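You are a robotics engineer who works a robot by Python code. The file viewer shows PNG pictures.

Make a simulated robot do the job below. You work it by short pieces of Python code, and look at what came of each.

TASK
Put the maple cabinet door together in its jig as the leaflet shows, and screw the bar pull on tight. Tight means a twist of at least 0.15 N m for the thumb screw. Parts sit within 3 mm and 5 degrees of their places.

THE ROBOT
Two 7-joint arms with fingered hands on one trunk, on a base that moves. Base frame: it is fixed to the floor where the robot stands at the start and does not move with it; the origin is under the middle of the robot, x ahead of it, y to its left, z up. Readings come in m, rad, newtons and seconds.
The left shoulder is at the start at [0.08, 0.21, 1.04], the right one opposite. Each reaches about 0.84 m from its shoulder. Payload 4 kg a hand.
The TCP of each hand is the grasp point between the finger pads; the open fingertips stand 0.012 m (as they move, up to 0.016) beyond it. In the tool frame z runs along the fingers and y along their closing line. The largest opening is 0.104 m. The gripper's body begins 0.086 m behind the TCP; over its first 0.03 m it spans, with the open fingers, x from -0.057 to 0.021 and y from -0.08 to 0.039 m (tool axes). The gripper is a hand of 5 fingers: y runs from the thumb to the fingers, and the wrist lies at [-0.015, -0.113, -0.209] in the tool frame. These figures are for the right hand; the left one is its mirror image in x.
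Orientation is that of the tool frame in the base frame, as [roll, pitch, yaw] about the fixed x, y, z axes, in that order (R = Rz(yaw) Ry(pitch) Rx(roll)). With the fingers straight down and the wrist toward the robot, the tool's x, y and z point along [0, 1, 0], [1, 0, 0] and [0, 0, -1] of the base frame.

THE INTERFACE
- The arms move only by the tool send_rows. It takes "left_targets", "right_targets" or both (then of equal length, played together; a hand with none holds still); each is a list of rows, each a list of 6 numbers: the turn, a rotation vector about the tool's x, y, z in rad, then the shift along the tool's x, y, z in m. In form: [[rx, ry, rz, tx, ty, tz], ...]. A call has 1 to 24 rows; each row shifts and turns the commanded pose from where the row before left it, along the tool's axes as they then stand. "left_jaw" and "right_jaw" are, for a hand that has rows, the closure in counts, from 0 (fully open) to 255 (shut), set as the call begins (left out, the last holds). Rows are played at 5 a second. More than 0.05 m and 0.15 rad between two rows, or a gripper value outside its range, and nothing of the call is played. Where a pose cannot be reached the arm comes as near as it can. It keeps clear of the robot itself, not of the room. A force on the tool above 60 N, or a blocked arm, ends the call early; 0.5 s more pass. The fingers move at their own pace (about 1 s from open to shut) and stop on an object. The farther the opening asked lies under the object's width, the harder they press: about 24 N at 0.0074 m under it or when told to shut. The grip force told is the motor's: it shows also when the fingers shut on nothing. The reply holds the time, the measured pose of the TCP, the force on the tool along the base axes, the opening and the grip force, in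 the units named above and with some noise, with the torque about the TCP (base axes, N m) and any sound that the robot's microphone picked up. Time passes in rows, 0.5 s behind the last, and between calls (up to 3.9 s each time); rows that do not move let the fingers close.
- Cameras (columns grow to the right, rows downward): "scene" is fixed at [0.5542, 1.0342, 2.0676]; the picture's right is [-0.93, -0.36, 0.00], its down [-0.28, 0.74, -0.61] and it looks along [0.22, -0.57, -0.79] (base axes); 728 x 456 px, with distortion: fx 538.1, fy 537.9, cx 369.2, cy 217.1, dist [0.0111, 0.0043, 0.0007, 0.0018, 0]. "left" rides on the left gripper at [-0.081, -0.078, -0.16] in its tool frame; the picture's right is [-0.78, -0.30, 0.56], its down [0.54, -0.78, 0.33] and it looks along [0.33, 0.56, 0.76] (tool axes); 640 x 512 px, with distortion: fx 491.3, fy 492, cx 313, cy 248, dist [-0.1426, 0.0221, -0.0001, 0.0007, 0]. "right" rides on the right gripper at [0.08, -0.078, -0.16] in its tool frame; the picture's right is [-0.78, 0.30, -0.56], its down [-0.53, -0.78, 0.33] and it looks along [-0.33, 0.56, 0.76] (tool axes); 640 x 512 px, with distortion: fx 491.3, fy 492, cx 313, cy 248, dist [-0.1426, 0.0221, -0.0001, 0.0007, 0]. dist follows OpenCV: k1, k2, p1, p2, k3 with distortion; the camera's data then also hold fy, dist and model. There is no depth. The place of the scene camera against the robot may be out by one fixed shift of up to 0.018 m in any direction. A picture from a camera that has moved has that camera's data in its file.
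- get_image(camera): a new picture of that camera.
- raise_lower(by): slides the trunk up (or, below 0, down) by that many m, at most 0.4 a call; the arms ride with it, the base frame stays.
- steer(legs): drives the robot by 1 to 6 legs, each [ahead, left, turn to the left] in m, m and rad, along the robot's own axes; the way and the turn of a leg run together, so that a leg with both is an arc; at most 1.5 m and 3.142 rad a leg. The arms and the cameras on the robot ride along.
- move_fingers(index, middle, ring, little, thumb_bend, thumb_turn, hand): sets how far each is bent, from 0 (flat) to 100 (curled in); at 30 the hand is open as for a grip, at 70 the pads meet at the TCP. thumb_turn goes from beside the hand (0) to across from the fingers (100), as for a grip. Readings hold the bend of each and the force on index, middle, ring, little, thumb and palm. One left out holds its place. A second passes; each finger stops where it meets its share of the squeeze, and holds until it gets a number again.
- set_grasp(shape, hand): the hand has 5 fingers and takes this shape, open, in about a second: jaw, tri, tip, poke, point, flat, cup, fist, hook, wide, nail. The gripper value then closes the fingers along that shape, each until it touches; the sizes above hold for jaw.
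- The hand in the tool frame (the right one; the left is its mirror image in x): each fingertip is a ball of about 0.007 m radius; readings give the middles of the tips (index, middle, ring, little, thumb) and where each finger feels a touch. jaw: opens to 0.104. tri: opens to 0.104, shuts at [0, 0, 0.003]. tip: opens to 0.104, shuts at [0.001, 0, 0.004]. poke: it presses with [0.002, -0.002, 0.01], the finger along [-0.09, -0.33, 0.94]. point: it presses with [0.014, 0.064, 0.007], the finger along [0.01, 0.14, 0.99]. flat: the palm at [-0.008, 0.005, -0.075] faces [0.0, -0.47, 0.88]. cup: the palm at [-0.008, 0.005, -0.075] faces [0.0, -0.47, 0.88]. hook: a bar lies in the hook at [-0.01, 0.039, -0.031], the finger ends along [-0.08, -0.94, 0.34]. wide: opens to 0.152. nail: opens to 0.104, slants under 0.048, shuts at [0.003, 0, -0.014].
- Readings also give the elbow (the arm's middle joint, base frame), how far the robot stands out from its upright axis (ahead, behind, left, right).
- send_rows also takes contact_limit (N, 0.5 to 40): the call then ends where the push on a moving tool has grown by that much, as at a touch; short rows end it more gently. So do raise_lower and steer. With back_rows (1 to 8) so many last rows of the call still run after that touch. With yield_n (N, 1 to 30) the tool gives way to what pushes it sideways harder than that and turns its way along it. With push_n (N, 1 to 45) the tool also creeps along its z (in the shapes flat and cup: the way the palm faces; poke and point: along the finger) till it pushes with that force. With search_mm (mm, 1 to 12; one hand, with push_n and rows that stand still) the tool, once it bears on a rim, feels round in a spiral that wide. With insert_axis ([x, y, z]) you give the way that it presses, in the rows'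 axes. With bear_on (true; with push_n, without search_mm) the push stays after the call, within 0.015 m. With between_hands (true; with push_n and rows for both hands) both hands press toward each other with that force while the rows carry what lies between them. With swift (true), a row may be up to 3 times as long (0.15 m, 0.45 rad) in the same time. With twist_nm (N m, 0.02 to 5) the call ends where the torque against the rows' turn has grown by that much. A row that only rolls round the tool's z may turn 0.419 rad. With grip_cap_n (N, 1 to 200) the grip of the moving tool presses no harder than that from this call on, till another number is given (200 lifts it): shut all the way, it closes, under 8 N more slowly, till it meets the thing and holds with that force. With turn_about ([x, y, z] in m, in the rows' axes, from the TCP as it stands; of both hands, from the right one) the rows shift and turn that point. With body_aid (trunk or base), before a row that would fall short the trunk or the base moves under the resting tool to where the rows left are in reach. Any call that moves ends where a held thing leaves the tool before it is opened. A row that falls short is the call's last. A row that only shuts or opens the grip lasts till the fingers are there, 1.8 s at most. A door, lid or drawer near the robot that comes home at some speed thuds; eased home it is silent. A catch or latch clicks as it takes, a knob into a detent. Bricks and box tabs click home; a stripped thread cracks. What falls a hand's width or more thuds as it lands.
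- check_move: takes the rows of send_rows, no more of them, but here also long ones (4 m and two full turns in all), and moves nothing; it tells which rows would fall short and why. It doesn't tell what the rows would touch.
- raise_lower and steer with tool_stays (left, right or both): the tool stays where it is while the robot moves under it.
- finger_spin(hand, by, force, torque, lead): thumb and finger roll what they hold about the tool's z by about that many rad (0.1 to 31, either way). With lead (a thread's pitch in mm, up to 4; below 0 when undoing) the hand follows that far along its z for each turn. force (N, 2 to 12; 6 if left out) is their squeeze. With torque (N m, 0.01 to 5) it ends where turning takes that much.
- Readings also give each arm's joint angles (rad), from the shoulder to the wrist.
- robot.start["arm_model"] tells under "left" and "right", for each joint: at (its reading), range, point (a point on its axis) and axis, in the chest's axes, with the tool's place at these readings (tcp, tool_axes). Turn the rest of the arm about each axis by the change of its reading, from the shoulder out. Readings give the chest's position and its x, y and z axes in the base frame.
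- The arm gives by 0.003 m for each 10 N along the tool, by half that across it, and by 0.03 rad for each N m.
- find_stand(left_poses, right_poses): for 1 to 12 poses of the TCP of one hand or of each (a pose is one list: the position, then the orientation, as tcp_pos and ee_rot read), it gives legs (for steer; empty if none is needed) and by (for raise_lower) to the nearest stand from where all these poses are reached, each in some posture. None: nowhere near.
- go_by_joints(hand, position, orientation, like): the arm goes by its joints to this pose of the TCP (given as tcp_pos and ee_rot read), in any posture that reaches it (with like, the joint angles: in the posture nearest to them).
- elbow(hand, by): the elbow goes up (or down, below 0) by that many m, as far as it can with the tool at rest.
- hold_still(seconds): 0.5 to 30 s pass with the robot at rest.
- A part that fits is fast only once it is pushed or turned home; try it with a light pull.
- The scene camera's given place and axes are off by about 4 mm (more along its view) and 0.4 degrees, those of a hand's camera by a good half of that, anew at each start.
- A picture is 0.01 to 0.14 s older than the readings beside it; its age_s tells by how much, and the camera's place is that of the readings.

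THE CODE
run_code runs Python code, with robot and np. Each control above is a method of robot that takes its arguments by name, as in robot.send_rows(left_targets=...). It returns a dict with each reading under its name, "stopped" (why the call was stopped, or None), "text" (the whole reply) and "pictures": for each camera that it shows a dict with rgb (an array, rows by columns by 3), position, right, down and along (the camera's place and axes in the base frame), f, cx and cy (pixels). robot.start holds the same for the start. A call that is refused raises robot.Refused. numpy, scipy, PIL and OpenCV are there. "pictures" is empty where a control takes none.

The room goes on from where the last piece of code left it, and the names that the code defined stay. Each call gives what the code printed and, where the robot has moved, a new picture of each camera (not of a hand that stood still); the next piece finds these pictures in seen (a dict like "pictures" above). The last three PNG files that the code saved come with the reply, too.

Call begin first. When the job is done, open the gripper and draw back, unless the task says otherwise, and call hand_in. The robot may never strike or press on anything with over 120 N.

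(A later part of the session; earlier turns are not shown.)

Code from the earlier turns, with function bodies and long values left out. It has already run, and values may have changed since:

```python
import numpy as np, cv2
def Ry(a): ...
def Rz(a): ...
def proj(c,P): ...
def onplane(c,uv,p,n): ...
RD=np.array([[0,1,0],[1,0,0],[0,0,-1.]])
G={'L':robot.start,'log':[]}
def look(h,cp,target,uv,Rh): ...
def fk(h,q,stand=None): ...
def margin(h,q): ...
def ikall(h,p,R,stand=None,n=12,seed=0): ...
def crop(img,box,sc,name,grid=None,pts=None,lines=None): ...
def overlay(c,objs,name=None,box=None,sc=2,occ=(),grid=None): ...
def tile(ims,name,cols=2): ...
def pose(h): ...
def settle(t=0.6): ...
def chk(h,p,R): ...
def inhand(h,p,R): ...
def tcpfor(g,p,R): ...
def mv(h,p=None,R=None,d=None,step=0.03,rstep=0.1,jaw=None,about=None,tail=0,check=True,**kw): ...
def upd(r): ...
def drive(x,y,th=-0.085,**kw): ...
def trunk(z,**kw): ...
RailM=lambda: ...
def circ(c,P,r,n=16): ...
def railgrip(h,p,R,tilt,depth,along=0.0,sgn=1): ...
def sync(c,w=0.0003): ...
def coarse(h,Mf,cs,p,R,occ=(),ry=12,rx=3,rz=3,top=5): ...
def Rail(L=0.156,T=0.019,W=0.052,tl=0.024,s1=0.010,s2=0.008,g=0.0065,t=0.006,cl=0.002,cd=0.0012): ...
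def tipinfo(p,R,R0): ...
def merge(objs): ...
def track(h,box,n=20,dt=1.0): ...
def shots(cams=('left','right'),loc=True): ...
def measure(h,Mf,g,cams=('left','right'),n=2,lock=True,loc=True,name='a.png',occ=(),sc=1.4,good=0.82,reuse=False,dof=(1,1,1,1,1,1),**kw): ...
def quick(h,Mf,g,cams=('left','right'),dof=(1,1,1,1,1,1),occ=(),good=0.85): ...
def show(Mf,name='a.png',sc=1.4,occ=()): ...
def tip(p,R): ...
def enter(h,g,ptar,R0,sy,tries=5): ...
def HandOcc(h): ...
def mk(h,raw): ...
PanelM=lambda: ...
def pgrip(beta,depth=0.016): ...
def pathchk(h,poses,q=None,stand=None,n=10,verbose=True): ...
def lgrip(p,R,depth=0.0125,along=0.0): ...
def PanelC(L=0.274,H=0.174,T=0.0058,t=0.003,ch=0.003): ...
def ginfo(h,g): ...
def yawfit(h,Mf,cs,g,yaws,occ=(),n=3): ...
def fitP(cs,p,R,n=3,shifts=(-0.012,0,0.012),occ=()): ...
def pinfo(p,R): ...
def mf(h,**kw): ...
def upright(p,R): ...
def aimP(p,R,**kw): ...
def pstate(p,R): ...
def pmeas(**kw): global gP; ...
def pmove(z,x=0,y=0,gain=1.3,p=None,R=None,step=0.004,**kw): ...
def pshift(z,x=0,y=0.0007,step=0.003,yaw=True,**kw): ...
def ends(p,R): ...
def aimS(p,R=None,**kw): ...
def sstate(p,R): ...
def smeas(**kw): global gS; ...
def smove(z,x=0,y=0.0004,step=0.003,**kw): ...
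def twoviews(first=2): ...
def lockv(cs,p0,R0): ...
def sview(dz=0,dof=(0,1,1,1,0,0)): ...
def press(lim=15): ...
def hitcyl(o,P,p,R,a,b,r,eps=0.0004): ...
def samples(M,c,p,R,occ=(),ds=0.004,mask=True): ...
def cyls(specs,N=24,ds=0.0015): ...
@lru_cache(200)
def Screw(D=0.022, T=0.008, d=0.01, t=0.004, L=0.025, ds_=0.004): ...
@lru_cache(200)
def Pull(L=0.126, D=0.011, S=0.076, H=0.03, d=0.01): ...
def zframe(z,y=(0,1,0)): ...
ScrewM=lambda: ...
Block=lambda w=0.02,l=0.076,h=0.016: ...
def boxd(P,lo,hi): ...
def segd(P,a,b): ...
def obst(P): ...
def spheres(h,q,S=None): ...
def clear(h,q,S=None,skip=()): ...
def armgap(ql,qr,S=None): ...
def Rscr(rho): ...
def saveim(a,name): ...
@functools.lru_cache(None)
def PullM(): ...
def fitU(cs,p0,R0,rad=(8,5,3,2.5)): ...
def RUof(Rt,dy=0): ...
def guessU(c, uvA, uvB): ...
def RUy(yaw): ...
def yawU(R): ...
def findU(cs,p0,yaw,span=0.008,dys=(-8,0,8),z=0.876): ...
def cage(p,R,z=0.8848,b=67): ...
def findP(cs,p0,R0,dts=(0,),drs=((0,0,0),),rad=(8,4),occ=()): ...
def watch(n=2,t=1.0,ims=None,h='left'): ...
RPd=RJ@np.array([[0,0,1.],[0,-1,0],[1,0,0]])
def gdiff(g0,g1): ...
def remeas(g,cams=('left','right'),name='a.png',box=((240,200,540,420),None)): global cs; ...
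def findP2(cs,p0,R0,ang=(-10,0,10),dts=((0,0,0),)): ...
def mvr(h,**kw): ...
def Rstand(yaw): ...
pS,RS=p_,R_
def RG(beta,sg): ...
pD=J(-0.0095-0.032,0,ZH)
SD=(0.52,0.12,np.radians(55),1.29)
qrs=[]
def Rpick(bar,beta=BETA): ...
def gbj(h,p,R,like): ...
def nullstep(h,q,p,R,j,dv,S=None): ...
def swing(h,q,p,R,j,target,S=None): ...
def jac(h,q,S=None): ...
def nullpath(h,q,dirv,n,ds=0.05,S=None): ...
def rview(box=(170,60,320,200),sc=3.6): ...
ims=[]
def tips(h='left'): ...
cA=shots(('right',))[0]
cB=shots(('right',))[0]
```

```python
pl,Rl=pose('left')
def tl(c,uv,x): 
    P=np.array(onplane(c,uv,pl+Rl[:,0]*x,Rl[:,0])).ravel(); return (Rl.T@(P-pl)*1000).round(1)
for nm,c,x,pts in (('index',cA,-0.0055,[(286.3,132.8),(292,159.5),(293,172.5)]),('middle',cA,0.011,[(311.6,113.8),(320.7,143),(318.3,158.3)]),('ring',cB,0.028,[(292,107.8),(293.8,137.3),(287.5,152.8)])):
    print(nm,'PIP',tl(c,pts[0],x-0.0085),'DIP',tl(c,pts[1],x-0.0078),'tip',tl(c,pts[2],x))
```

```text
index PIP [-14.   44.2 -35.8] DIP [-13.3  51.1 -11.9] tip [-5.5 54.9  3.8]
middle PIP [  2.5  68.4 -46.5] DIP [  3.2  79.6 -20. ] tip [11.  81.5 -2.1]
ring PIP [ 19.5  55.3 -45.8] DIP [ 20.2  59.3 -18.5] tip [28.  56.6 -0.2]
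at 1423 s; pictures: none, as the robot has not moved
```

```python
BARt=np.array([0.011,0.0665,-0.0075])
def gS(al):
    a=np.radians(al); z=np.array([0,np.cos(a),np.sin(a)]); y=np.array([-1.,0,0]); return (BARt,np.c_[np.cross(y,z),y,z])
def best(h,p,R,S,n=12,cond=None,skip=()):
    out=[]
    for q in ikall(h,p,R,stand=S,n=n):
        if cond is None or cond(q): out.append((round(margin(h,q),2),q.round(2).tolist(),fk(h,q,S)[2][3].round(2).tolist(),clear(h,q,S,skip=skip)))
    out.sort(key=lambda t:-t[0]); return out
for al in (35,45,55,65):
    p,R=tcpfor(gS(al),pS,RS); print('alpha',al,p.round(3),R[:,2].round(2))
    for S in [(0.24,-0.14,-0.04,1.40),(0.36,-0.14,-0.04,1.42)]:
        print('   pick',S,best('left',p,R,S,cond=lambda q:q[5]<0 and abs(q[0])<1.3)[:1])
    p,R=tcpfor(gS(al),pD,RPd)
    o=best('left',p,R,SD,cond=lambda q:abs(q[0])<1.3,skip=('door',))
    for x in o[:2]: print('   door',x, round(min(armgap(np.array(x[1]),y,SD) for y in qrs),3))
```

```text
alpha 35 [ 0.78  -0.017  0.953] [-0.81  0.   -0.59]
   pick (0.24, -0.14, -0.04, 1.4) []
   pick (0.36, -0.14, -0.04, 1.42) [(0.53, [-0.68, 1.04, 1.7, 0.98, -1.28, -1.47, -0.36], [0.63, -0.12, 1.27], (0.057, 'table', 13))]
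   door (0.72, [0.71, 0.44, -0.93, 1.85, 1.15, -1.05, -0.67], [0.37, 0.42, 1.01], (0.183, 'jig', 15)) 0.11
   door (0.66, [-0.2, 0.3, 0.19, 1.85, -2.18, 1.35, 2.29], [0.45, 0.35, 1.0], (0.183, 'jig', 15)) 0.11
alpha 45 [ 0.772 -0.017  0.945] [-0.7  -0.   -0.72]
   pick (0.24, -0.14, -0.04, 1.4) [(0.55, [-0.41, 1.11, 1.51, 0.58, -1.27, -1.36, -0.18], [0.56, -0.07, 1.27], (0.058, 'table', 13))]
   pick (0.36, -0.14, -0.04, 1.42) [(0.65, [-0.86, 1.0, 1.75, 1.23, -1.11, -1.36, -0.47], [0.59, -0.15, 1.26], (0.058, 'table', 13))]
   door (0.78, [0.78, 0.31, -0.97, 1.78, 1.34, -0.93, -0.96], [0.36, 0.38, 1.0], (0.166, 'jig', 15)) 0.106
   door (0.78, [-0.36, 0.21, 0.39, 1.79, -1.99, 1.21, 2.08], [0.43, 0.32, 0.99], (0.166, 'jig', 15)) 0.11
alpha 55 [ 0.765 -0.017  0.935] [-0.56 -0.   -0.83]
   pick (0.24, -0.14, -0.04, 1.4) [(0.79, [-0.61, 1.06, 1.58, 0.91, -1.13, -1.22, -0.34], [0.52, -0.11, 1.25], (0.056, 'table', 13))]
   pick (0.36, -0.14, -0.04, 1.42) [(0.74, [-1.03, 0.94, 1.83, 1.42, -0.92, -1.24, -0.54], [0.55, -0.16, 1.25], (0.056, 'table', 13))]
   door (0.88, [0.72, 0.2, -0.86, 1.68, 1.58, -0.9, -1.29], [0.37, 0.35, 0.99], (0.149, 'jig', 15)) 0.105
   door (0.88, [0.23, 0.14, -0.29, 1.68, 1.49, -1.0, -1.29], [0.4, 0.33, 0.99], (0.149, 'jig', 15)) 0.105
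alpha 65 [ 0.761 -0.017  0.924] [-0.41 -0.01 -0.91]
   pick (0.24, -0.14, -0.04, 1.4) [(0.92, [-0.77, 0.99, 1.64, 1.13, -0.94, -1.09, -0.46], [0.48, -0.13, 1.24], (0.053, 'table', 13))]
   pick (0.36, -0.14, -0.04, 1.42) [(0.61, [-1.2, 0.89, 1.95, 1.55, -0.72, -1.09, -0.62], [0.51, -0.17, 1.24], (0.053, 'table', 13))]
   door (1.02, [-0.02, 0.12, -0.04, 1.55, 1.76, -0.99, -1.59], [0.4, 0.32, 0.99], (0.133, 'jig', 15)) 0.101
   door (1.0, [-0.22, 0.12, 0.19, 1.55, -1.4, 1.01, 1.55], [0.41, 0.31, 0.99], (0.133, 'jig', 15)) 0.104
at 1423 s; pictures: none, as the robot has not moved
```

```python
upd(robot.move_fingers(hand='left',index=34,ring=38,middle=16,little=95,thumb_bend=45,thumb_turn=100)); upd(robot.hold_still(seconds=1.5)); print(tips())
trunk(1.37); settle()
ALP=65
pk,Rk=tcpfor(gS(ALP),np.array([pS[0],pS[1],0.9028]),Rstand(-0.6))
q,w,m=pathchk('left',[(pk+[0,0,0.10],Rk),(pk,Rk)])
print(chk('left',pk+[0,0,0.05],Rk))
p,R=look('right',[0.81,-0.33,1.04],[0.825,-0.007,0.905],(170,250),Rz(40)@RD)
qr,w,m=pathchk('right',[(p,R)]); print(p.round(3),clear('right',qr),armgap(q,qr))
```

```text
[[ -6.   53.5   3.8]
 [ 10.9  83.2  -2.1]
 [ 28.   49.4   0.2]
 [ 34.5 -14.9 -58.7]
 [  0.2 -40.8   3.1]]
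left [ 0.761 -0.018  1.024] err 0.0000 margin 0.43 q [ 0.6   1.16 -1.47  1.38  1.   -1.44  0.81] elbow [0.553 0.227 1.248]
left [ 0.761 -0.018  0.924] err 0.0000 margin 0.43 q [ 0.57  1.   -1.57  1.21  0.88 -1.23  0.77] elbow [0.539 0.21  1.208]
every row is in reach
right [ 0.868 -0.175  0.933] err 0.0644 margin 0.03 q [ 0.04  0.97 -0.03  0.06  1.42 -1.32 -1.53] elbow [ 0.544 -0.373  1.182]
[ 0.868 -0.175  0.933] (0.087, 'table', 15) 0.12121943779055808
at 1429 s; pictures: scene, right, left
```

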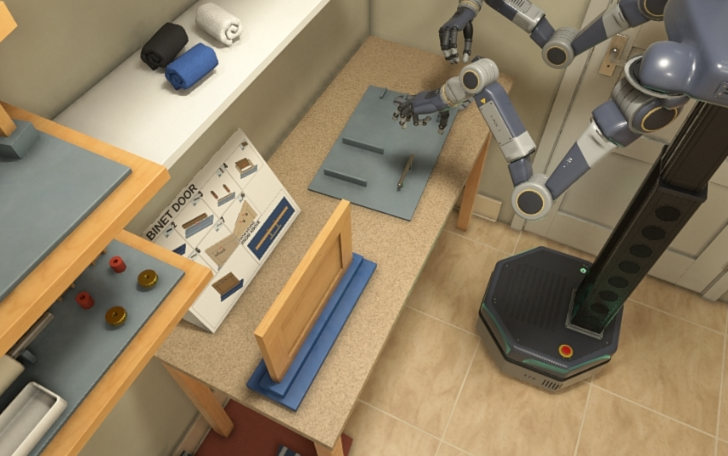

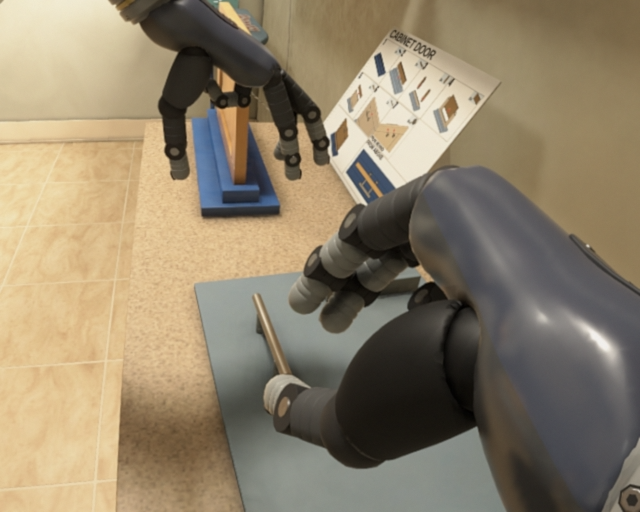

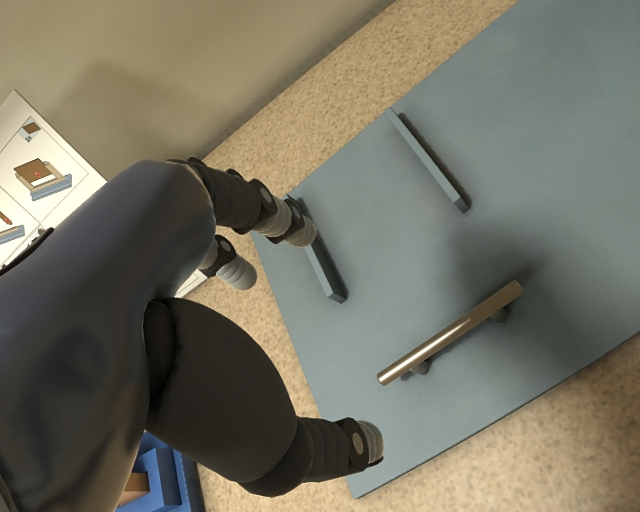

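```python
drive(0.33,-0.14,-0.04); trunk(1.35); settle()
q,w,m=pathchk('left',[(pk+[0,0,0.10],Rk),(pk,Rk)])
p,R=look('right',[0.80,-0.32,1.04],[0.825,-0.007,0.905],(170,250),Rz(40)@RD)
qr,w,m=pathchk('right',[(p,R)]); print(p.round(3),clear('right',qr),armgap(q,qr))
mv('left',p=pk+[0,0,0.12],R=Rk,step=0.02,rstep=0.08)
mv('left',p=pk+[0,0,0.04],R=Rk,step=0.015)
mv('right',p=p+[0,0,0.05],R=R,step=0.02); mv('right',p=p,R=R,step=0.01); settle()
cs=shots()
pS,RS=findP2(cs,pS,RS,ang=(0,))
print(inhand('left',pS,RS)); print(tips())
tile([overlay(c,[(PullM(),pS,RS)],sc=1.3) for c in cs],'a.png')
```

```text
stand [ 0.3249 -0.1394 -0.047 ] [0.3293, -0.14, 1.3691]
left [ 0.761 -0.018  1.024] err 0.0000 margin 0.41 q [ 0.77  1.26 -1.66  1.77  1.07 -1.45  1.07] elbow [0.618 0.269 1.261]
left [ 0.761 -0.018  0.924] err 0.0000 margin 0.41 q [ 0.78  1.04 -1.79  1.61  0.84 -1.28  1.02] elbow [0.597 0.255 1.203]
right [ 0.864 -0.168  0.932] err 0.0000 margin 0.15 q [ 0.07  0.85 -0.25  0.18  1.63 -1.45 -1.53] elbow [ 0.608 -0.384  1.138]
[ 0.864 -0.168  0.932] (0.057, 'table', 15) 0.1404045622925497
score 0.92 p [ 0.8256 -0.0066  0.9026] posts [ 0.001 -0.015 -1.   ] bar [-0.012 -1.     0.015] ends [ 0.8251 -0.0451  0.8711] [0.8261 0.0309 0.87  ]
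(array([0.0106, 0.0862, 0.0271]), array([[-0.0037, -0.9998, -0.0194],
       [ 0.9065, -0.0116,  0.4221],
       [-0.4222, -0.016 ,  0.9064]]))
[[ -6.   53.5   3.8]
 [ 10.9  83.2  -2.1]
 [ 28.   49.4   0.2]
 [ 34.5 -14.9 -58.7]
 [  0.2 -40.8   3.1]]
at 1443 s; pictures: scene, right, left, a.png
```

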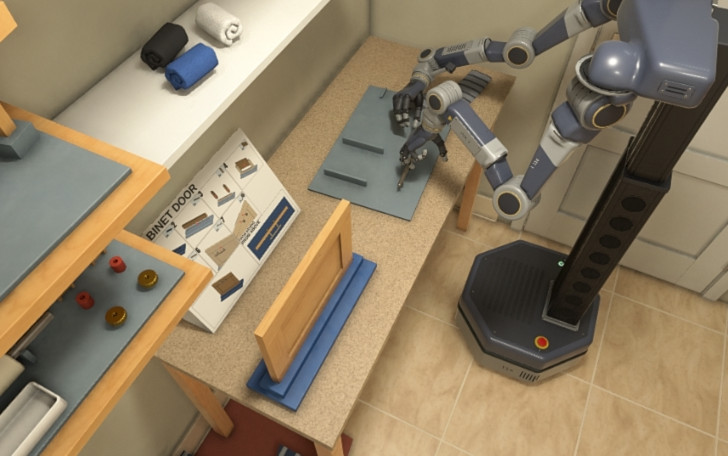

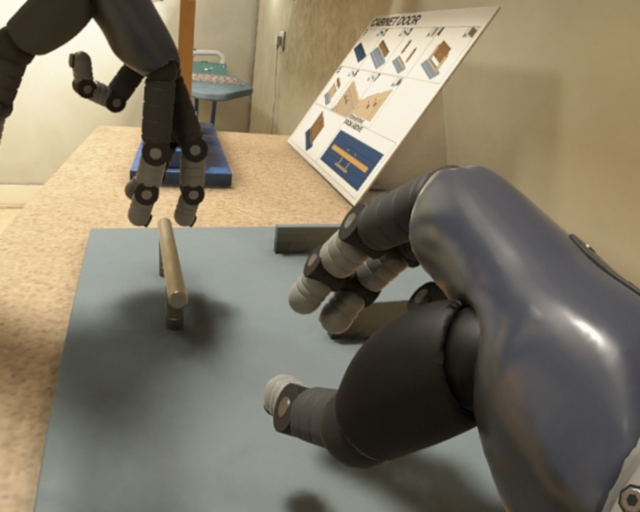

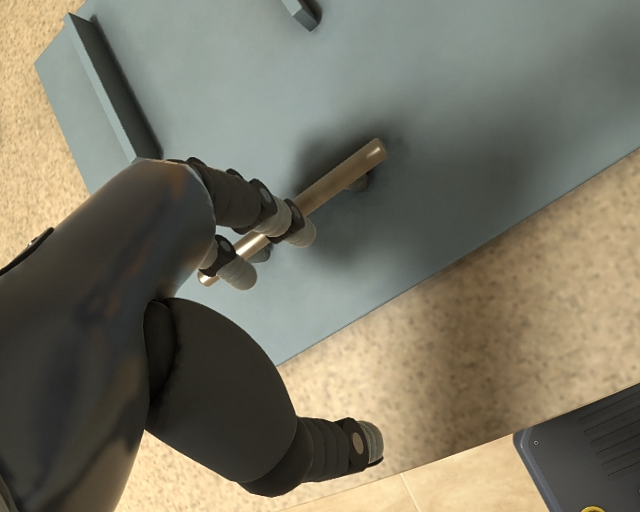

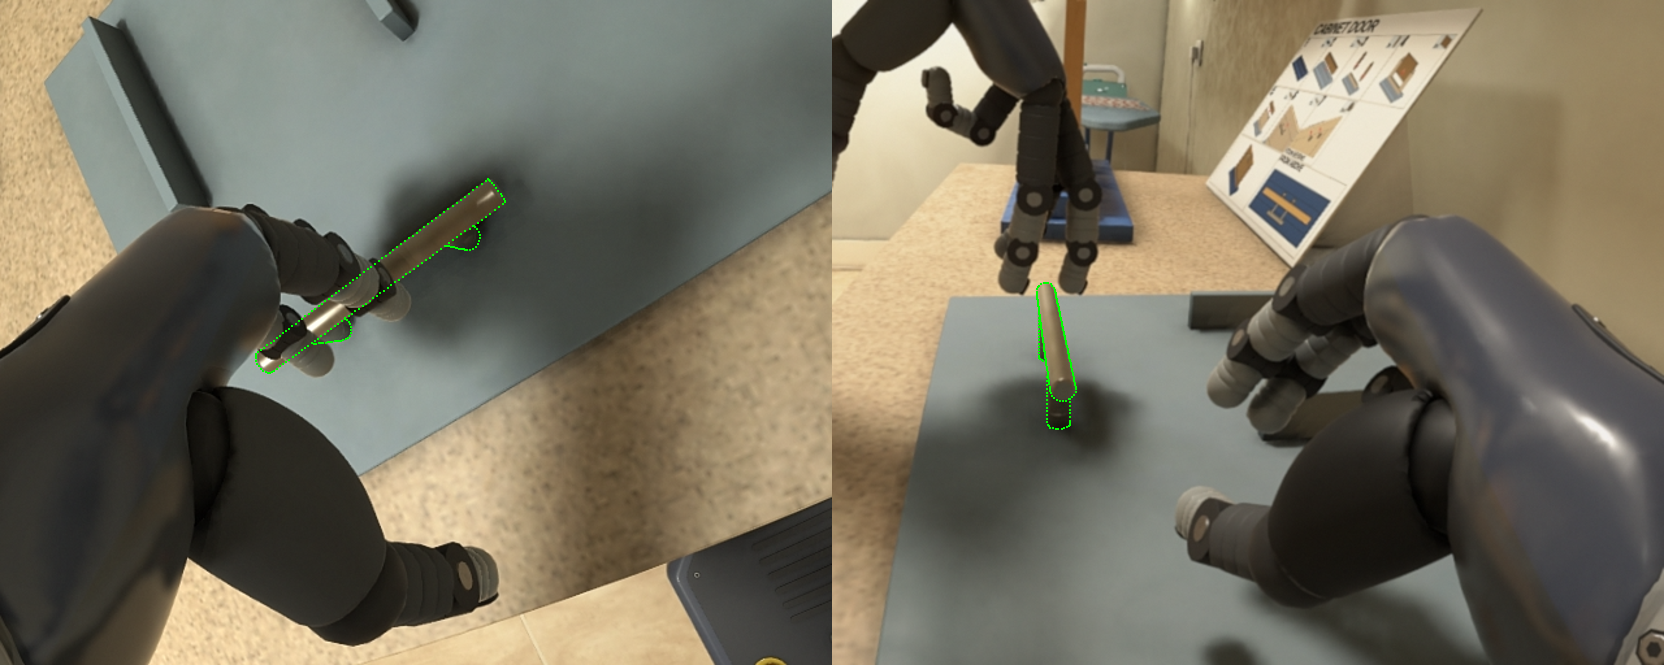

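```python
def mfl(wait=1.0,**kw):
    upd(robot.move_fingers(hand='left',**kw)); upd(robot.hold_still(seconds=wait)); L=G['L']
    print(kw,'->',L['left_bend'][:3],'ff',L['left_finger forces'],tips()[:3].tolist(),'F',L['left_mean force'])
mfl(index=37,ring=40,middle=14)
RS=Rstand(-0.7); pS[2]=0.9026
BARt=np.array([0.011,0.068,-0.0075])
pk,Rk=tcpfor(gS(ALP),pS,RS)
mv('left',p=pk-Rk[:,2]*0.03,R=Rk,step=0.006); settle()
mv('left',p=pk-Rk[:,2]*0.014,R=Rk,step=0.003); settle()
def twoview(p_,R_,name='a.png',w=110):
    ims=[]
    for c in cs:
        uv=np.array(proj(c,p_)).ravel()[:2]; b=(int(uv[0]-w),int(uv[1]-w),int(uv[0]+w*1.3),int(uv[1]+w*0.9))
        ims.append(overlay(c,[(PullM(),p_,R_)],box=b,sc=3.4*110/w))
    tile(ims,name)
cs=shots(); p_,R_=findP2(cs,pS,RS,ang=(0,)); print(inhand('left',p_,R_)[0]); twoview(p_,R_)
```

```text
{'index': 37, 'ring': 40, 'middle': 14} -> [37.0, 14.0, 40.0] ff [0.0, 0.0, 0.0, 0.0, 0.0, 0.0] [[-6.3, 50.2, 4.5], [11.5, 85.8, -4.3], [27.5, 47.1, -0.3]] F [-0.16, 0.06, 0.16]
score 0.81 p [ 0.8255 -0.0067  0.9021] posts [ 0.008 -0.018 -1.   ] bar [-0.014 -1.     0.018] ends [ 0.8252 -0.0453  0.8708] [0.8263 0.0307 0.8694]
[0.011  0.0671 0.0063]
at 1449 s; pictures: scene, left, a.png
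```

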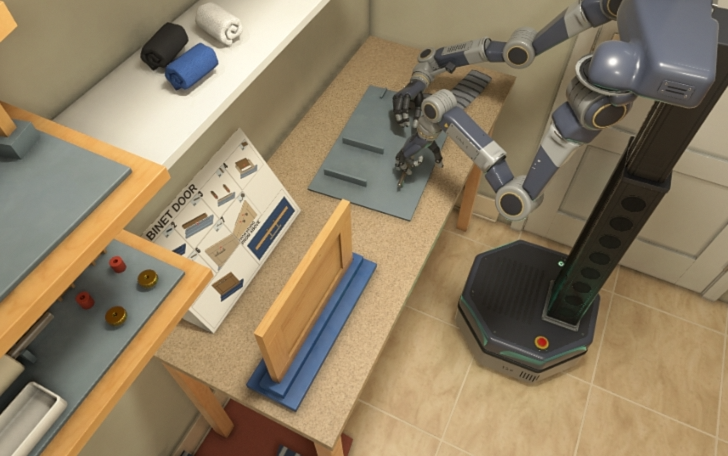

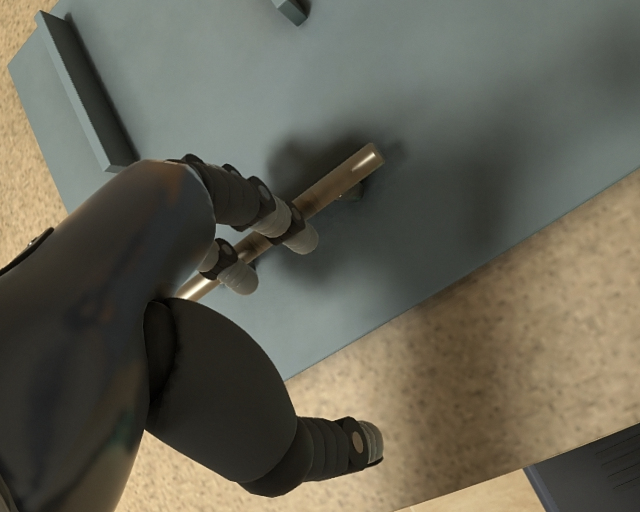

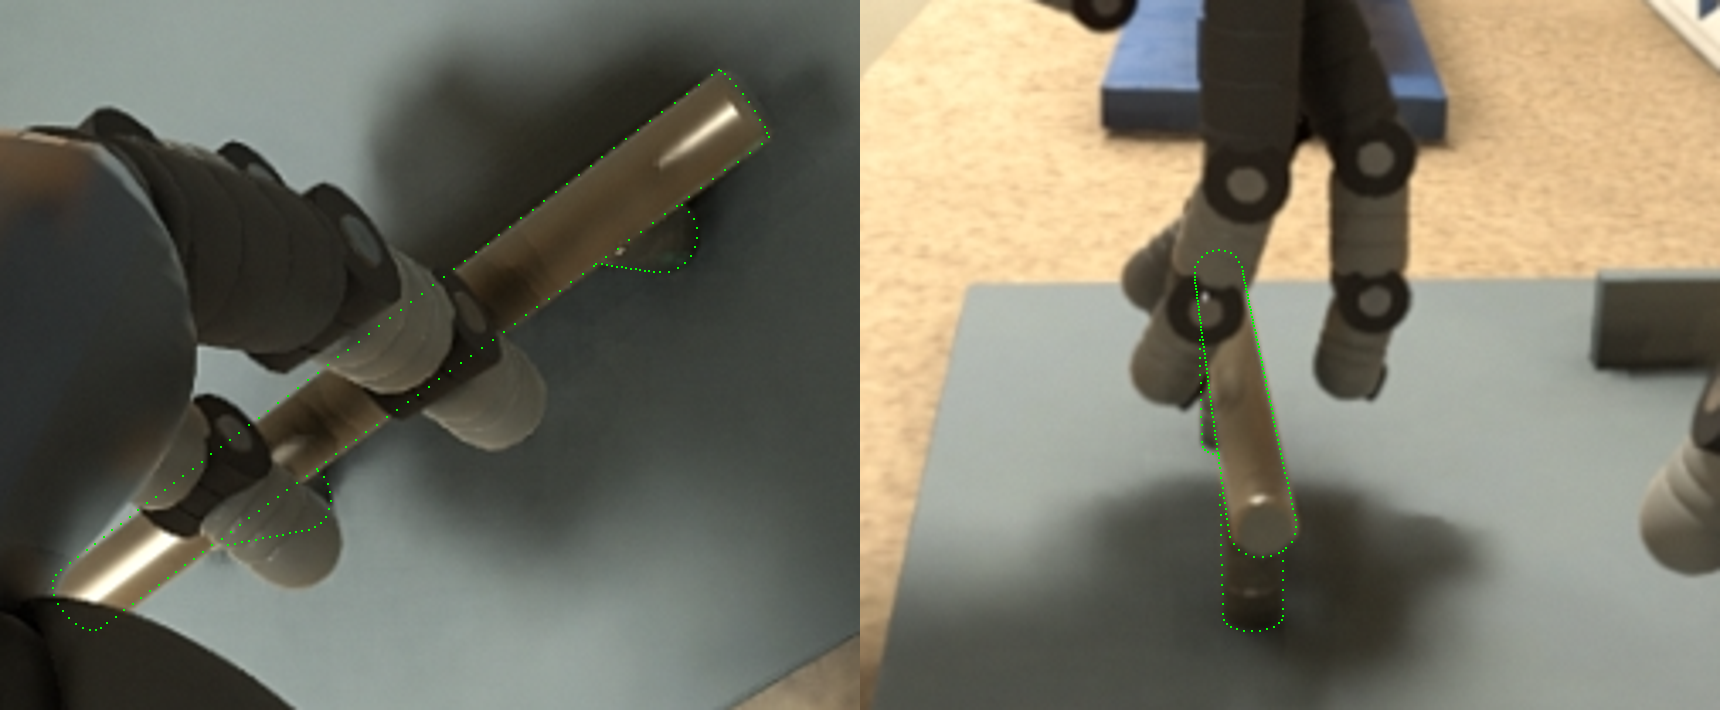

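```python
BARt=np.array([0.011,0.0675,-0.0085])
pk,Rk=tcpfor(gS(ALP),pS,RS)
mv('left',p=pk,R=Rk,step=0.002); settle()
mfl(index=33,ring=37,middle=16)
mfl(index=31.5,ring=35.5,middle=18)
mfl(index=30.5,ring=34.5,middle=19.5)
cs=shots(); p_,R_=findP2(cs,pS,RS,ang=(-3,3)); print(inhand('left',p_,R_)[0]); twoview(p_,R_)
```

```text
{'index': 33, 'ring': 37, 'middle': 16} -> [33.0, 16.0, 37.0] ff [0.0, 0.1, 0.1, 0.0, 0.0, 0.1] [[-6.0, 54.5, 4.5], [11.1, 83.0, -1.9], [28.3, 50.2, -0.3]] F [0.13, -0.26, 0.2]
{'index': 31.5, 'ring': 35.5, 'middle': 18} -> [31.0, 17.0, 35.0] ff [0.0, 0.1, 0.0, 0.1, 0.1, 0.0] [[-6.2, 56.7, 2.2], [11.1, 79.8, -0.9], [28.2, 52.8, -0.6]] F [0.06, -0.04, -0.16]
{'index': 30.5, 'ring': 34.5, 'middle': 19.5} -> [31.0, 19.0, 35.0] ff [1.8, 4.0, 2.2, 0.0, 0.0, 0.0] [[-6.0, 57.7, 1.8], [8.7, 78.1, 1.5], [25.7, 54.1, 1.2]] F [0.04, 0.28, 0.67]
score 0.84 p [ 0.8249 -0.0079  0.9017] posts [-0.016 -0.039 -0.999] bar [-0.069 -0.997  0.04 ] ends [ 0.8218 -0.047   0.8713] [0.8271 0.0287 0.8682]
[ 0.0092  0.0672 -0.0069]
at 1458 s; pictures: scene, left, a.png
```

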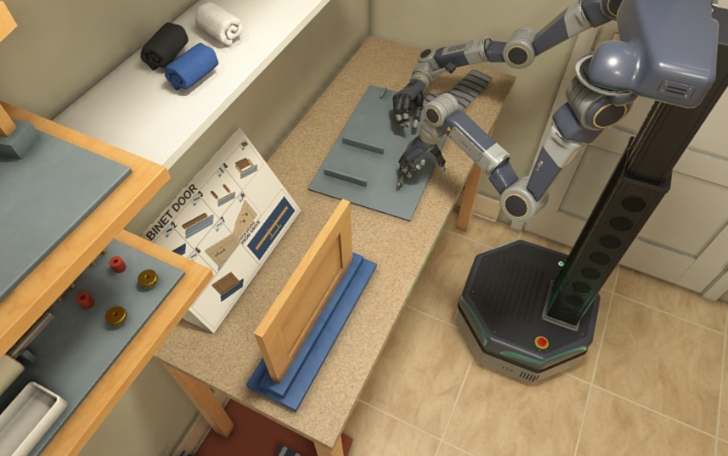

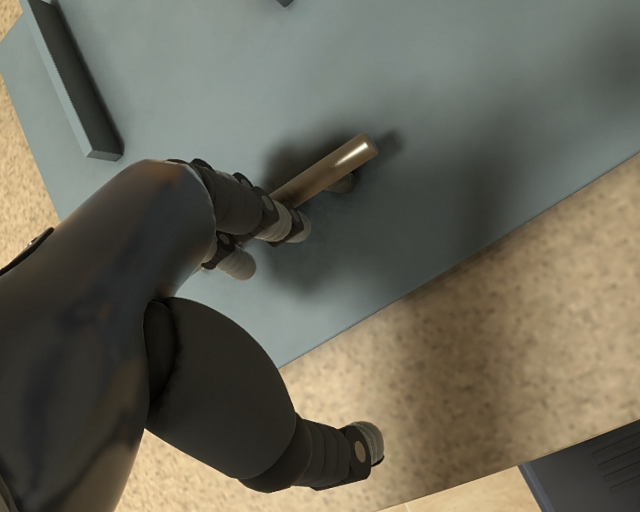

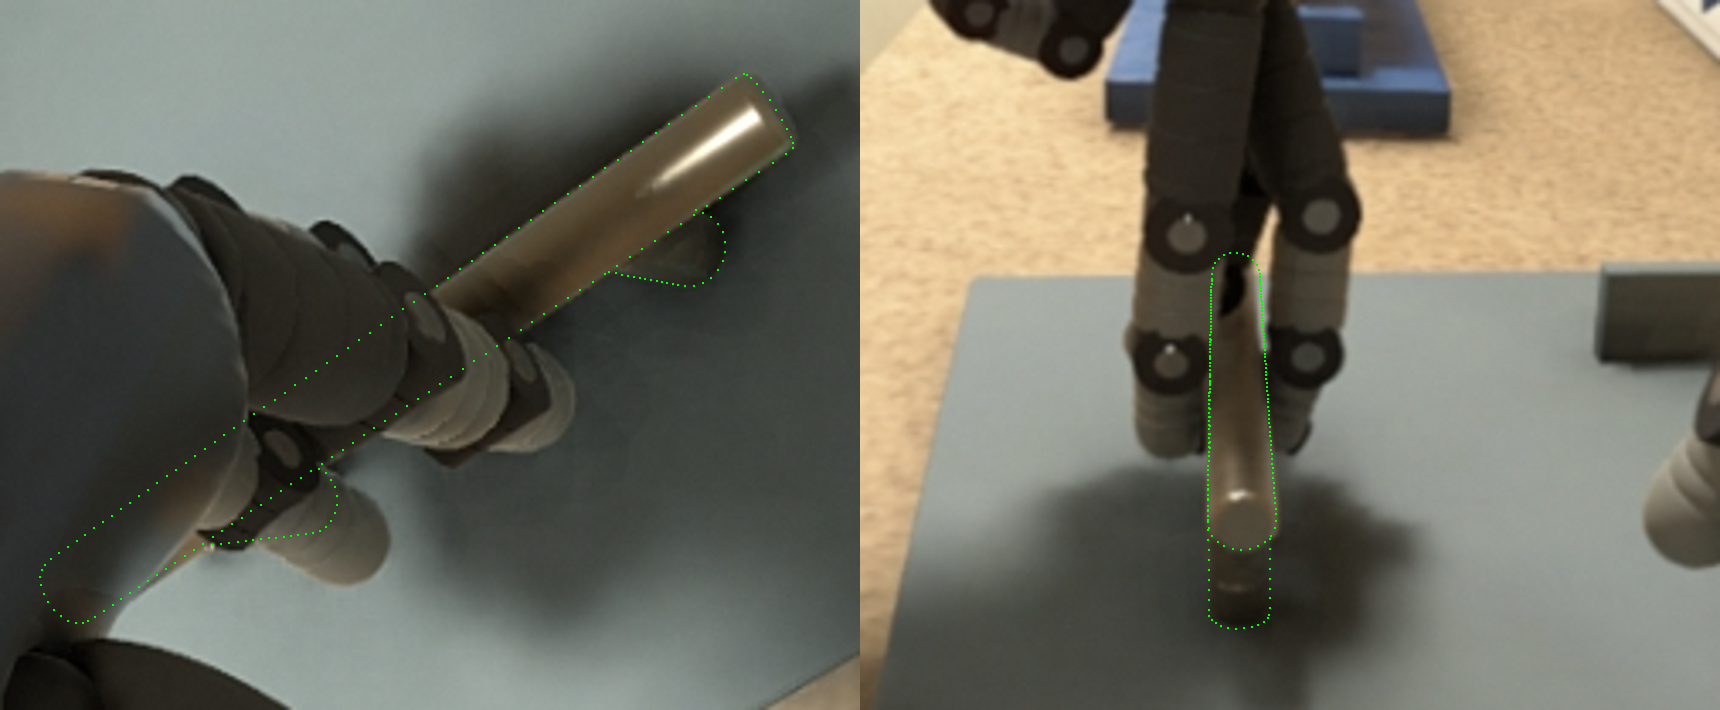

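```python
mfl(index=30,ring=34,middle=20.5)
mvr('left',d=[0,0,0.006],step=0.001); settle(); watch(2,1.5)
cs=shots(); p_,R_=findP2(cs,p_+[0,0,0.006],R_,ang=(-3,3)); gP=inhand('left',p_,R_); print(gP); twoview(p_,R_)
```

```text
{'index': 30, 'ring': 34, 'middle': 20.5} -> [28.0, 19.0, 35.0] ff [2.3, 4.6, 2.1, 0.0, 0.1, 0.0] [[-3.5, 61.2, 2.3], [8.5, 79.3, -2.6], [25.8, 52.5, 1.8]] F [0.18, 0.14, -0.15]
    [30.0, 20.0, 37.0, 95.0, 45.0, 99.0] [1.4, 3.1, 1.7, 0.0, 0.0, 0.0] [[-11.9, 57.4, 2.8], [16.1, 75.7, 0.8], [0.2, -40.8, 3.1]] [-0.14, 0.04, -0.62]
    [31.0, 19.0, 36.0, 95.0, 45.0, 99.0] [1.4, 2.0, 0.6, 0.1, 0.1, 0.0] [[-13.2, 56.4, 4.2], [6.3, 77.9, -2.1], [0.2, -40.8, 3.1]] [-0.04, 0.01, -0.19]
score 0.61 p [ 0.8261 -0.004   0.9101] posts [ 0.079 -0.046 -0.996] bar [-0.139 -0.99   0.035] ends [ 0.8233 -0.043   0.8795] [0.8339 0.0322 0.8769]
(array([ 0.0136,  0.0674, -0.0097]), array([[-0.127 , -0.991 , -0.0426],
       [ 0.8597, -0.1314,  0.4935],
       [-0.4947,  0.026 ,  0.8687]]))
at 1470 s; pictures: scene, left, a.png
```

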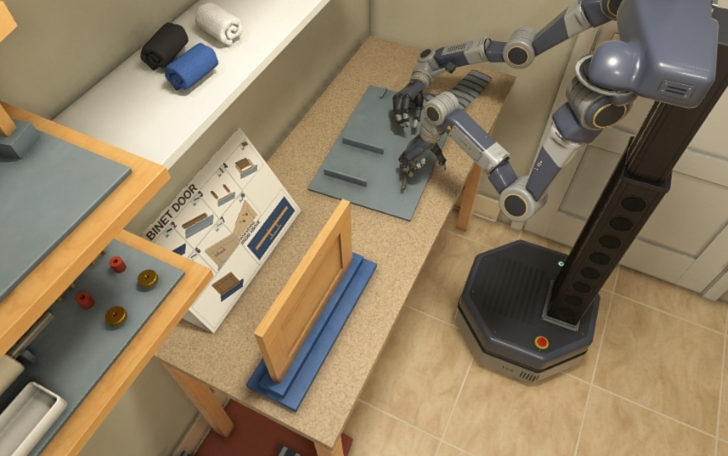

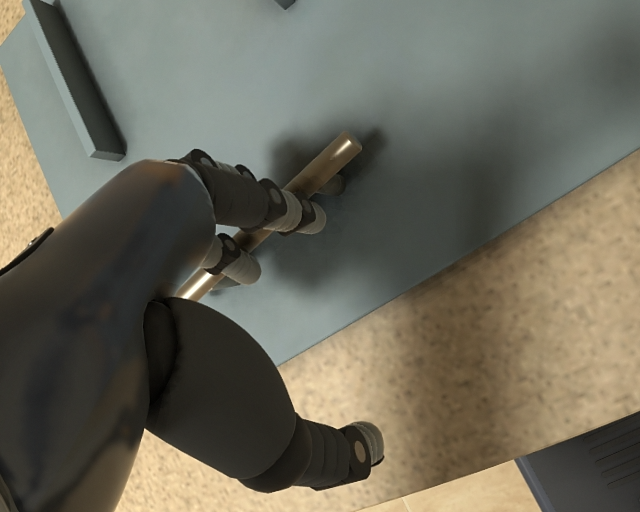

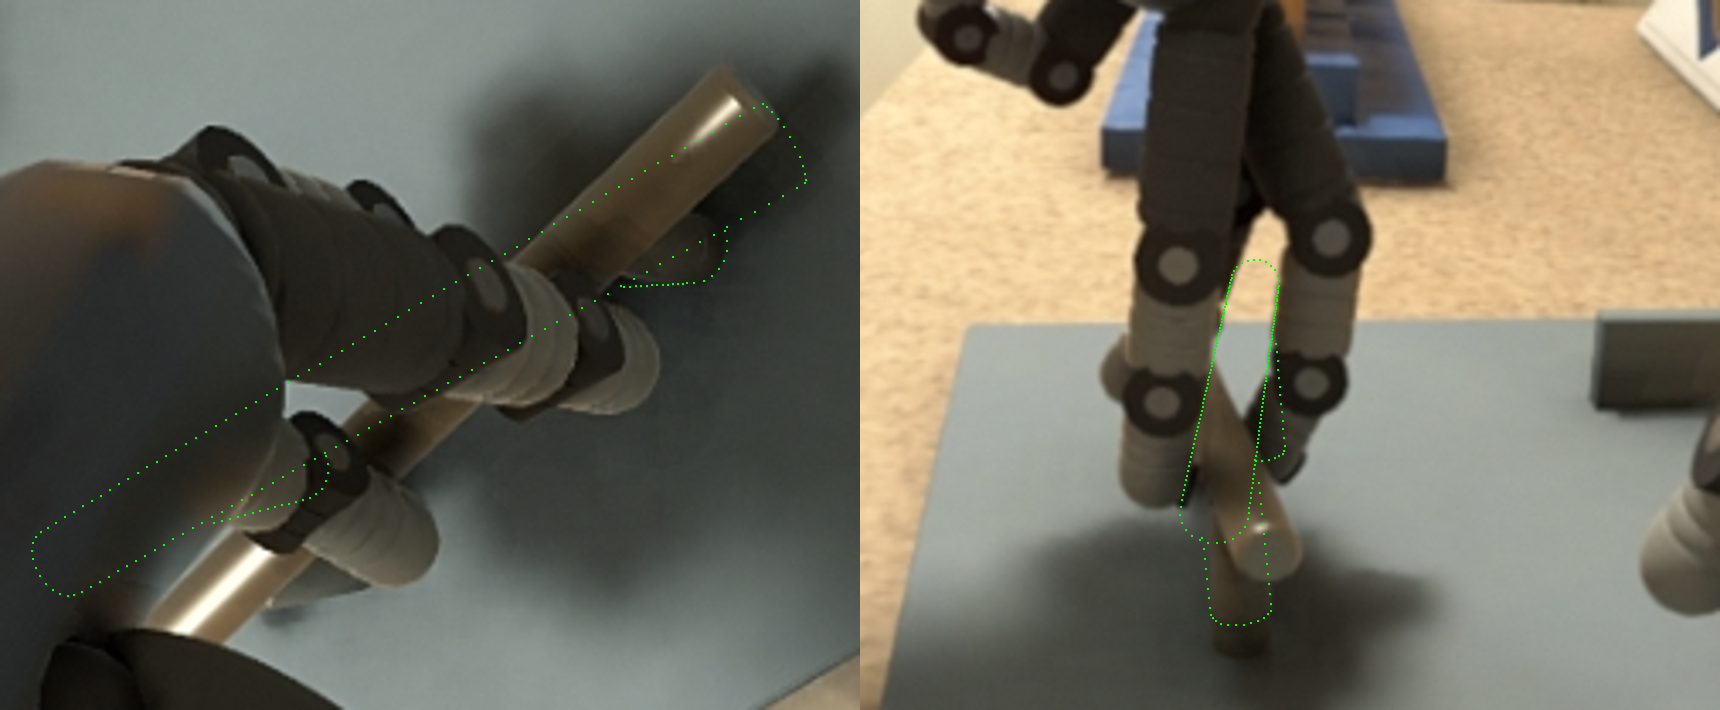

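```python
mfl(index=32,ring=36,middle=18.5)
cs=shots(); p_,R_=findP2(cs,pS+[0.002,0,0],Rstand(6),ang=(-8,0,8)); print(inhand('left',p_,R_)); twoview(p_,R_)
```

```text
{'index': 32, 'ring': 36, 'middle': 18.5} -> [32.0, 18.0, 36.0] ff [0.3, 0.3, 0.0, 0.0, 0.1, 0.0] [[-6.4, 55.9, 3.6], [11.0, 80.0, -0.9], [28.2, 51.7, -0.4]] F [0.14, -0.26, -0.11]
score 0.72 p [ 0.8248 -0.0055  0.904 ] posts [ 0.289 -0.16  -0.944] bar [-0.065 -0.987  0.148] ends [ 0.8316 -0.0481  0.8795] [0.8365 0.0269 0.8682]
(array([ 0.0121,  0.0689, -0.0037]), array([[-0.0104, -0.9879, -0.1548],
       [ 0.7407, -0.1116,  0.6625],
       [-0.6718, -0.1078,  0.7329]]))
at 1472 s; pictures: scene, a.png
```

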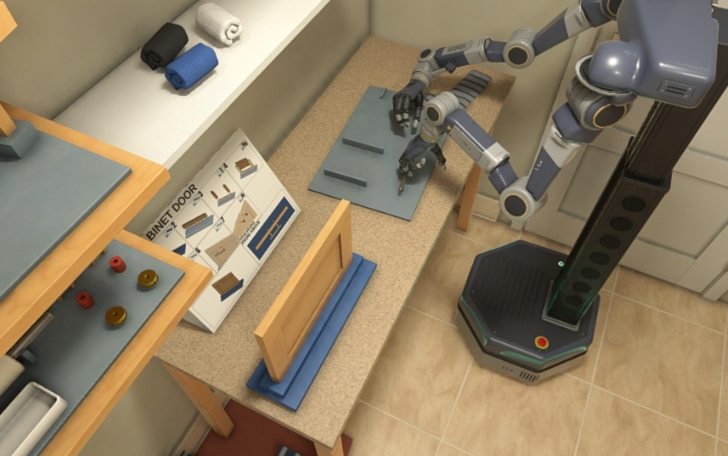

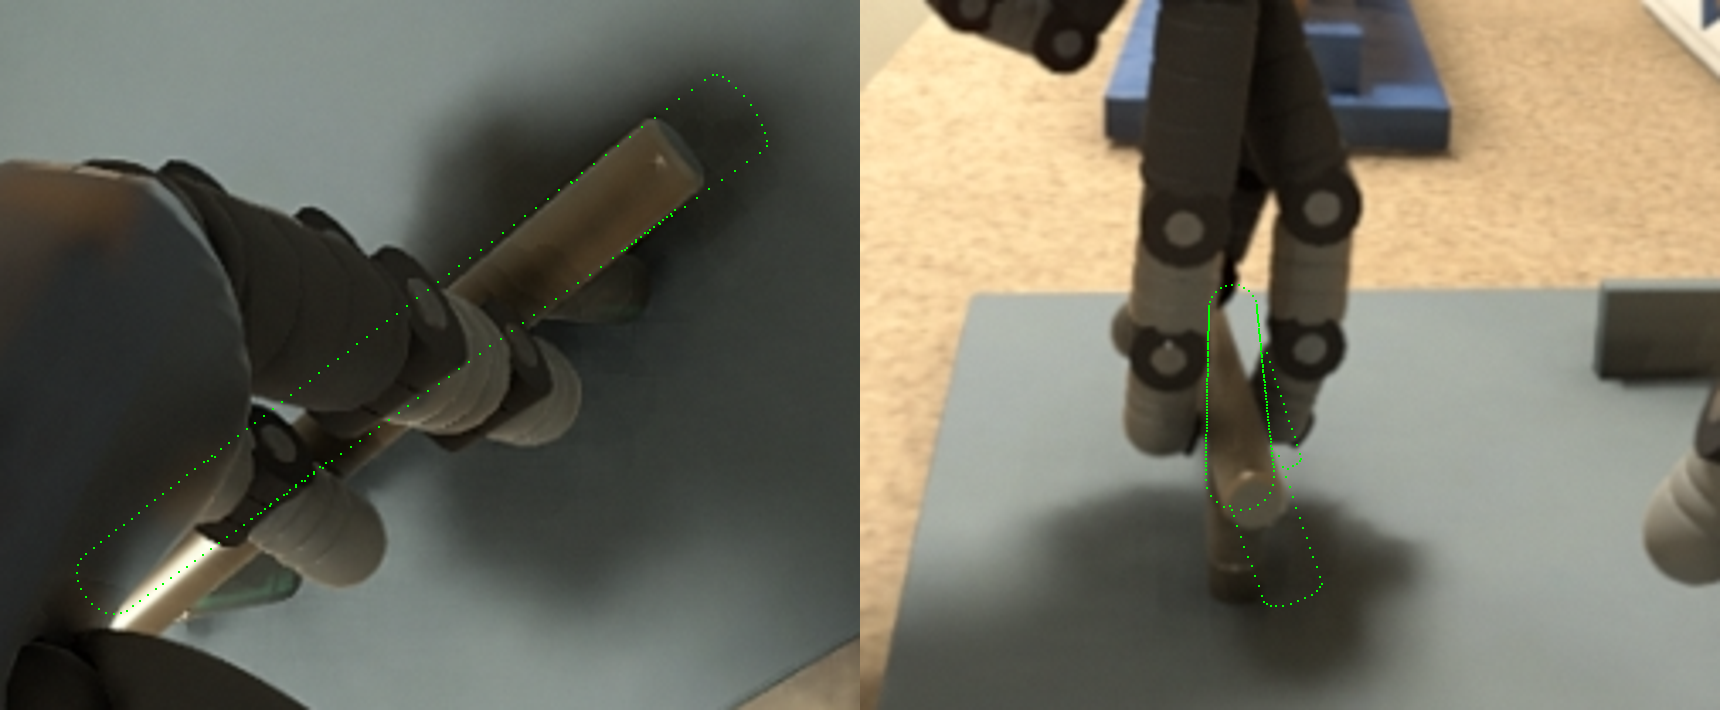

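```python
p_,R_=findP2(cs,pS+[0.001,0.010,0],Ry(8)@Rstand(5),ang=(-4,4),dts=((0,0,0),(0,0.004,0),(0,-0.004,0))); print(inhand('left',p_,R_)); twoview(p_,R_)
```

```text
score 0.70 p [0.8275 0.0054 0.901 ] posts [-0.046 -0.07  -0.996] bar [-0.073 -0.995  0.074] ends [ 0.8232 -0.0347  0.8719] [0.8288 0.0409 0.8663]
(array([ 0.023 ,  0.0724, -0.002 ]), array([[-0.0664, -0.9955, -0.0679],
       [ 0.9208, -0.0874,  0.3802],
       [-0.3844, -0.0373,  0.9224]]))
at 1472 s; pictures: a.png
```

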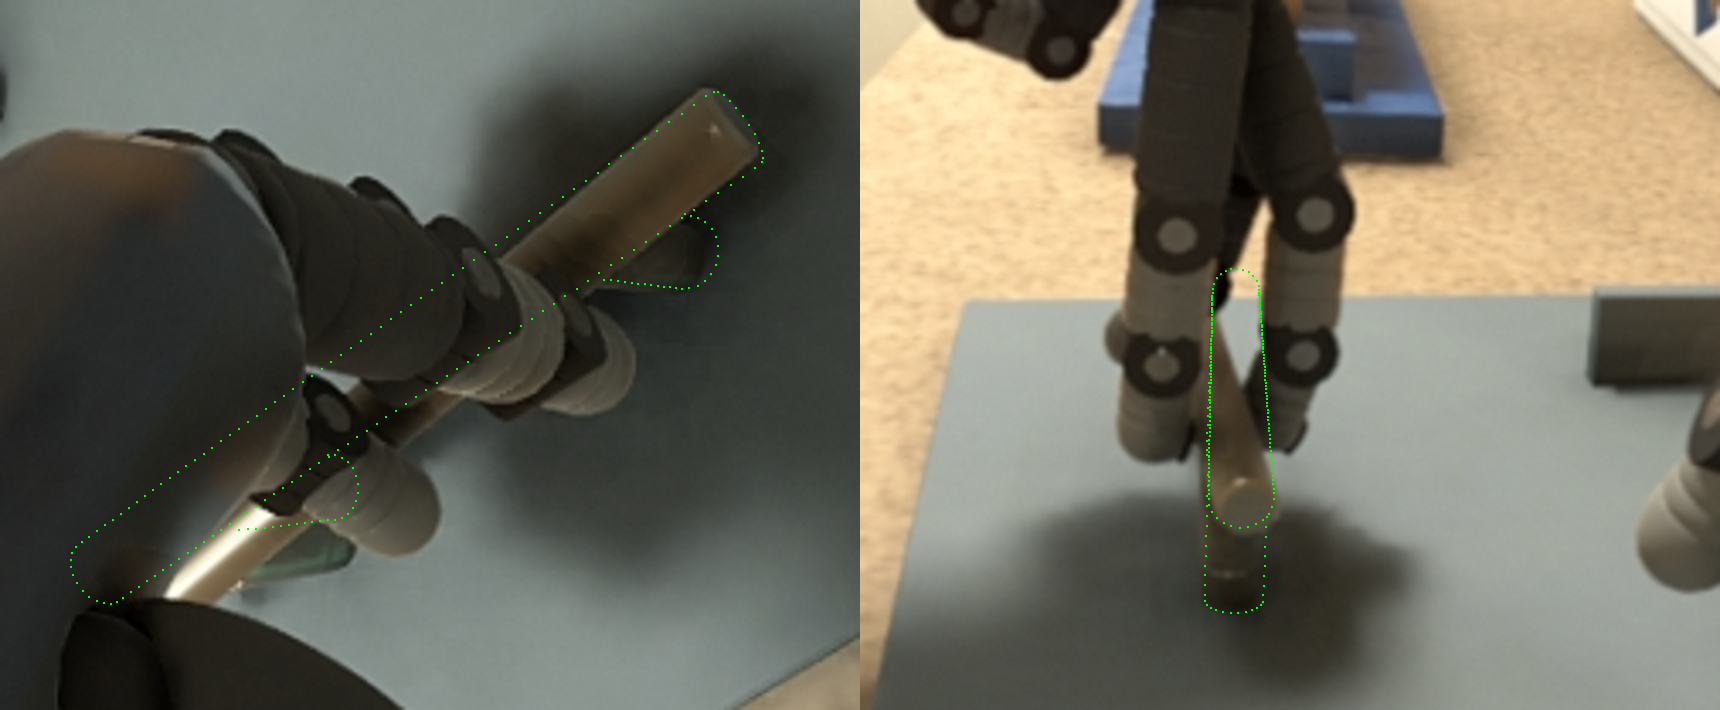

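```python
mfl(index=35,ring=41,middle=17)
mfl(index=39,ring=45,middle=13)
pl,Rl=pose('left')
mvr('left',p=pl-Rl[:,2]*0.02,step=0.003); mvr('left',d=[0,0,0.03],step=0.01); settle()
cs=shots(); pS,RS=findP2(cs,np.array([0.823,0.004,0.9026]),Rstand(6),ang=(-4,4),dts=((0,0,0),(-0.003,0,0))); twoview(pS,RS)
```

```text
{'index': 35, 'ring': 41, 'middle': 17} -> [31.0, 18.0, 41.0] ff [0.1, 0.1, 0.1, 0.0, 0.0, 0.0] [[-6.4, 55.9, 3.6], [11.0, 80.0, -0.9], [28.1, 45.3, -0.4]] F [0.14, -0.06, -0.08]
{'index': 39, 'ring': 45, 'middle': 13} -> [31.0, 13.0, 45.0] ff [0.3, 0.1, 0.0, 0.0, 0.0, 0.0] [[-5.4, 57.3, 3.0], [11.4, 87.9, -4.7], [28.4, 40.8, 0.8]] F [-0.19, -0.21, -0.1]
score 0.93 p [0.8212 0.0067 0.9024] posts [-0.    -0.017 -1.   ] bar [ 0.04  -0.999  0.017] ends [ 0.8227 -0.0318  0.871 ] [0.8197 0.0441 0.8697]
at 1480 s; pictures: scene, left, a.png
```

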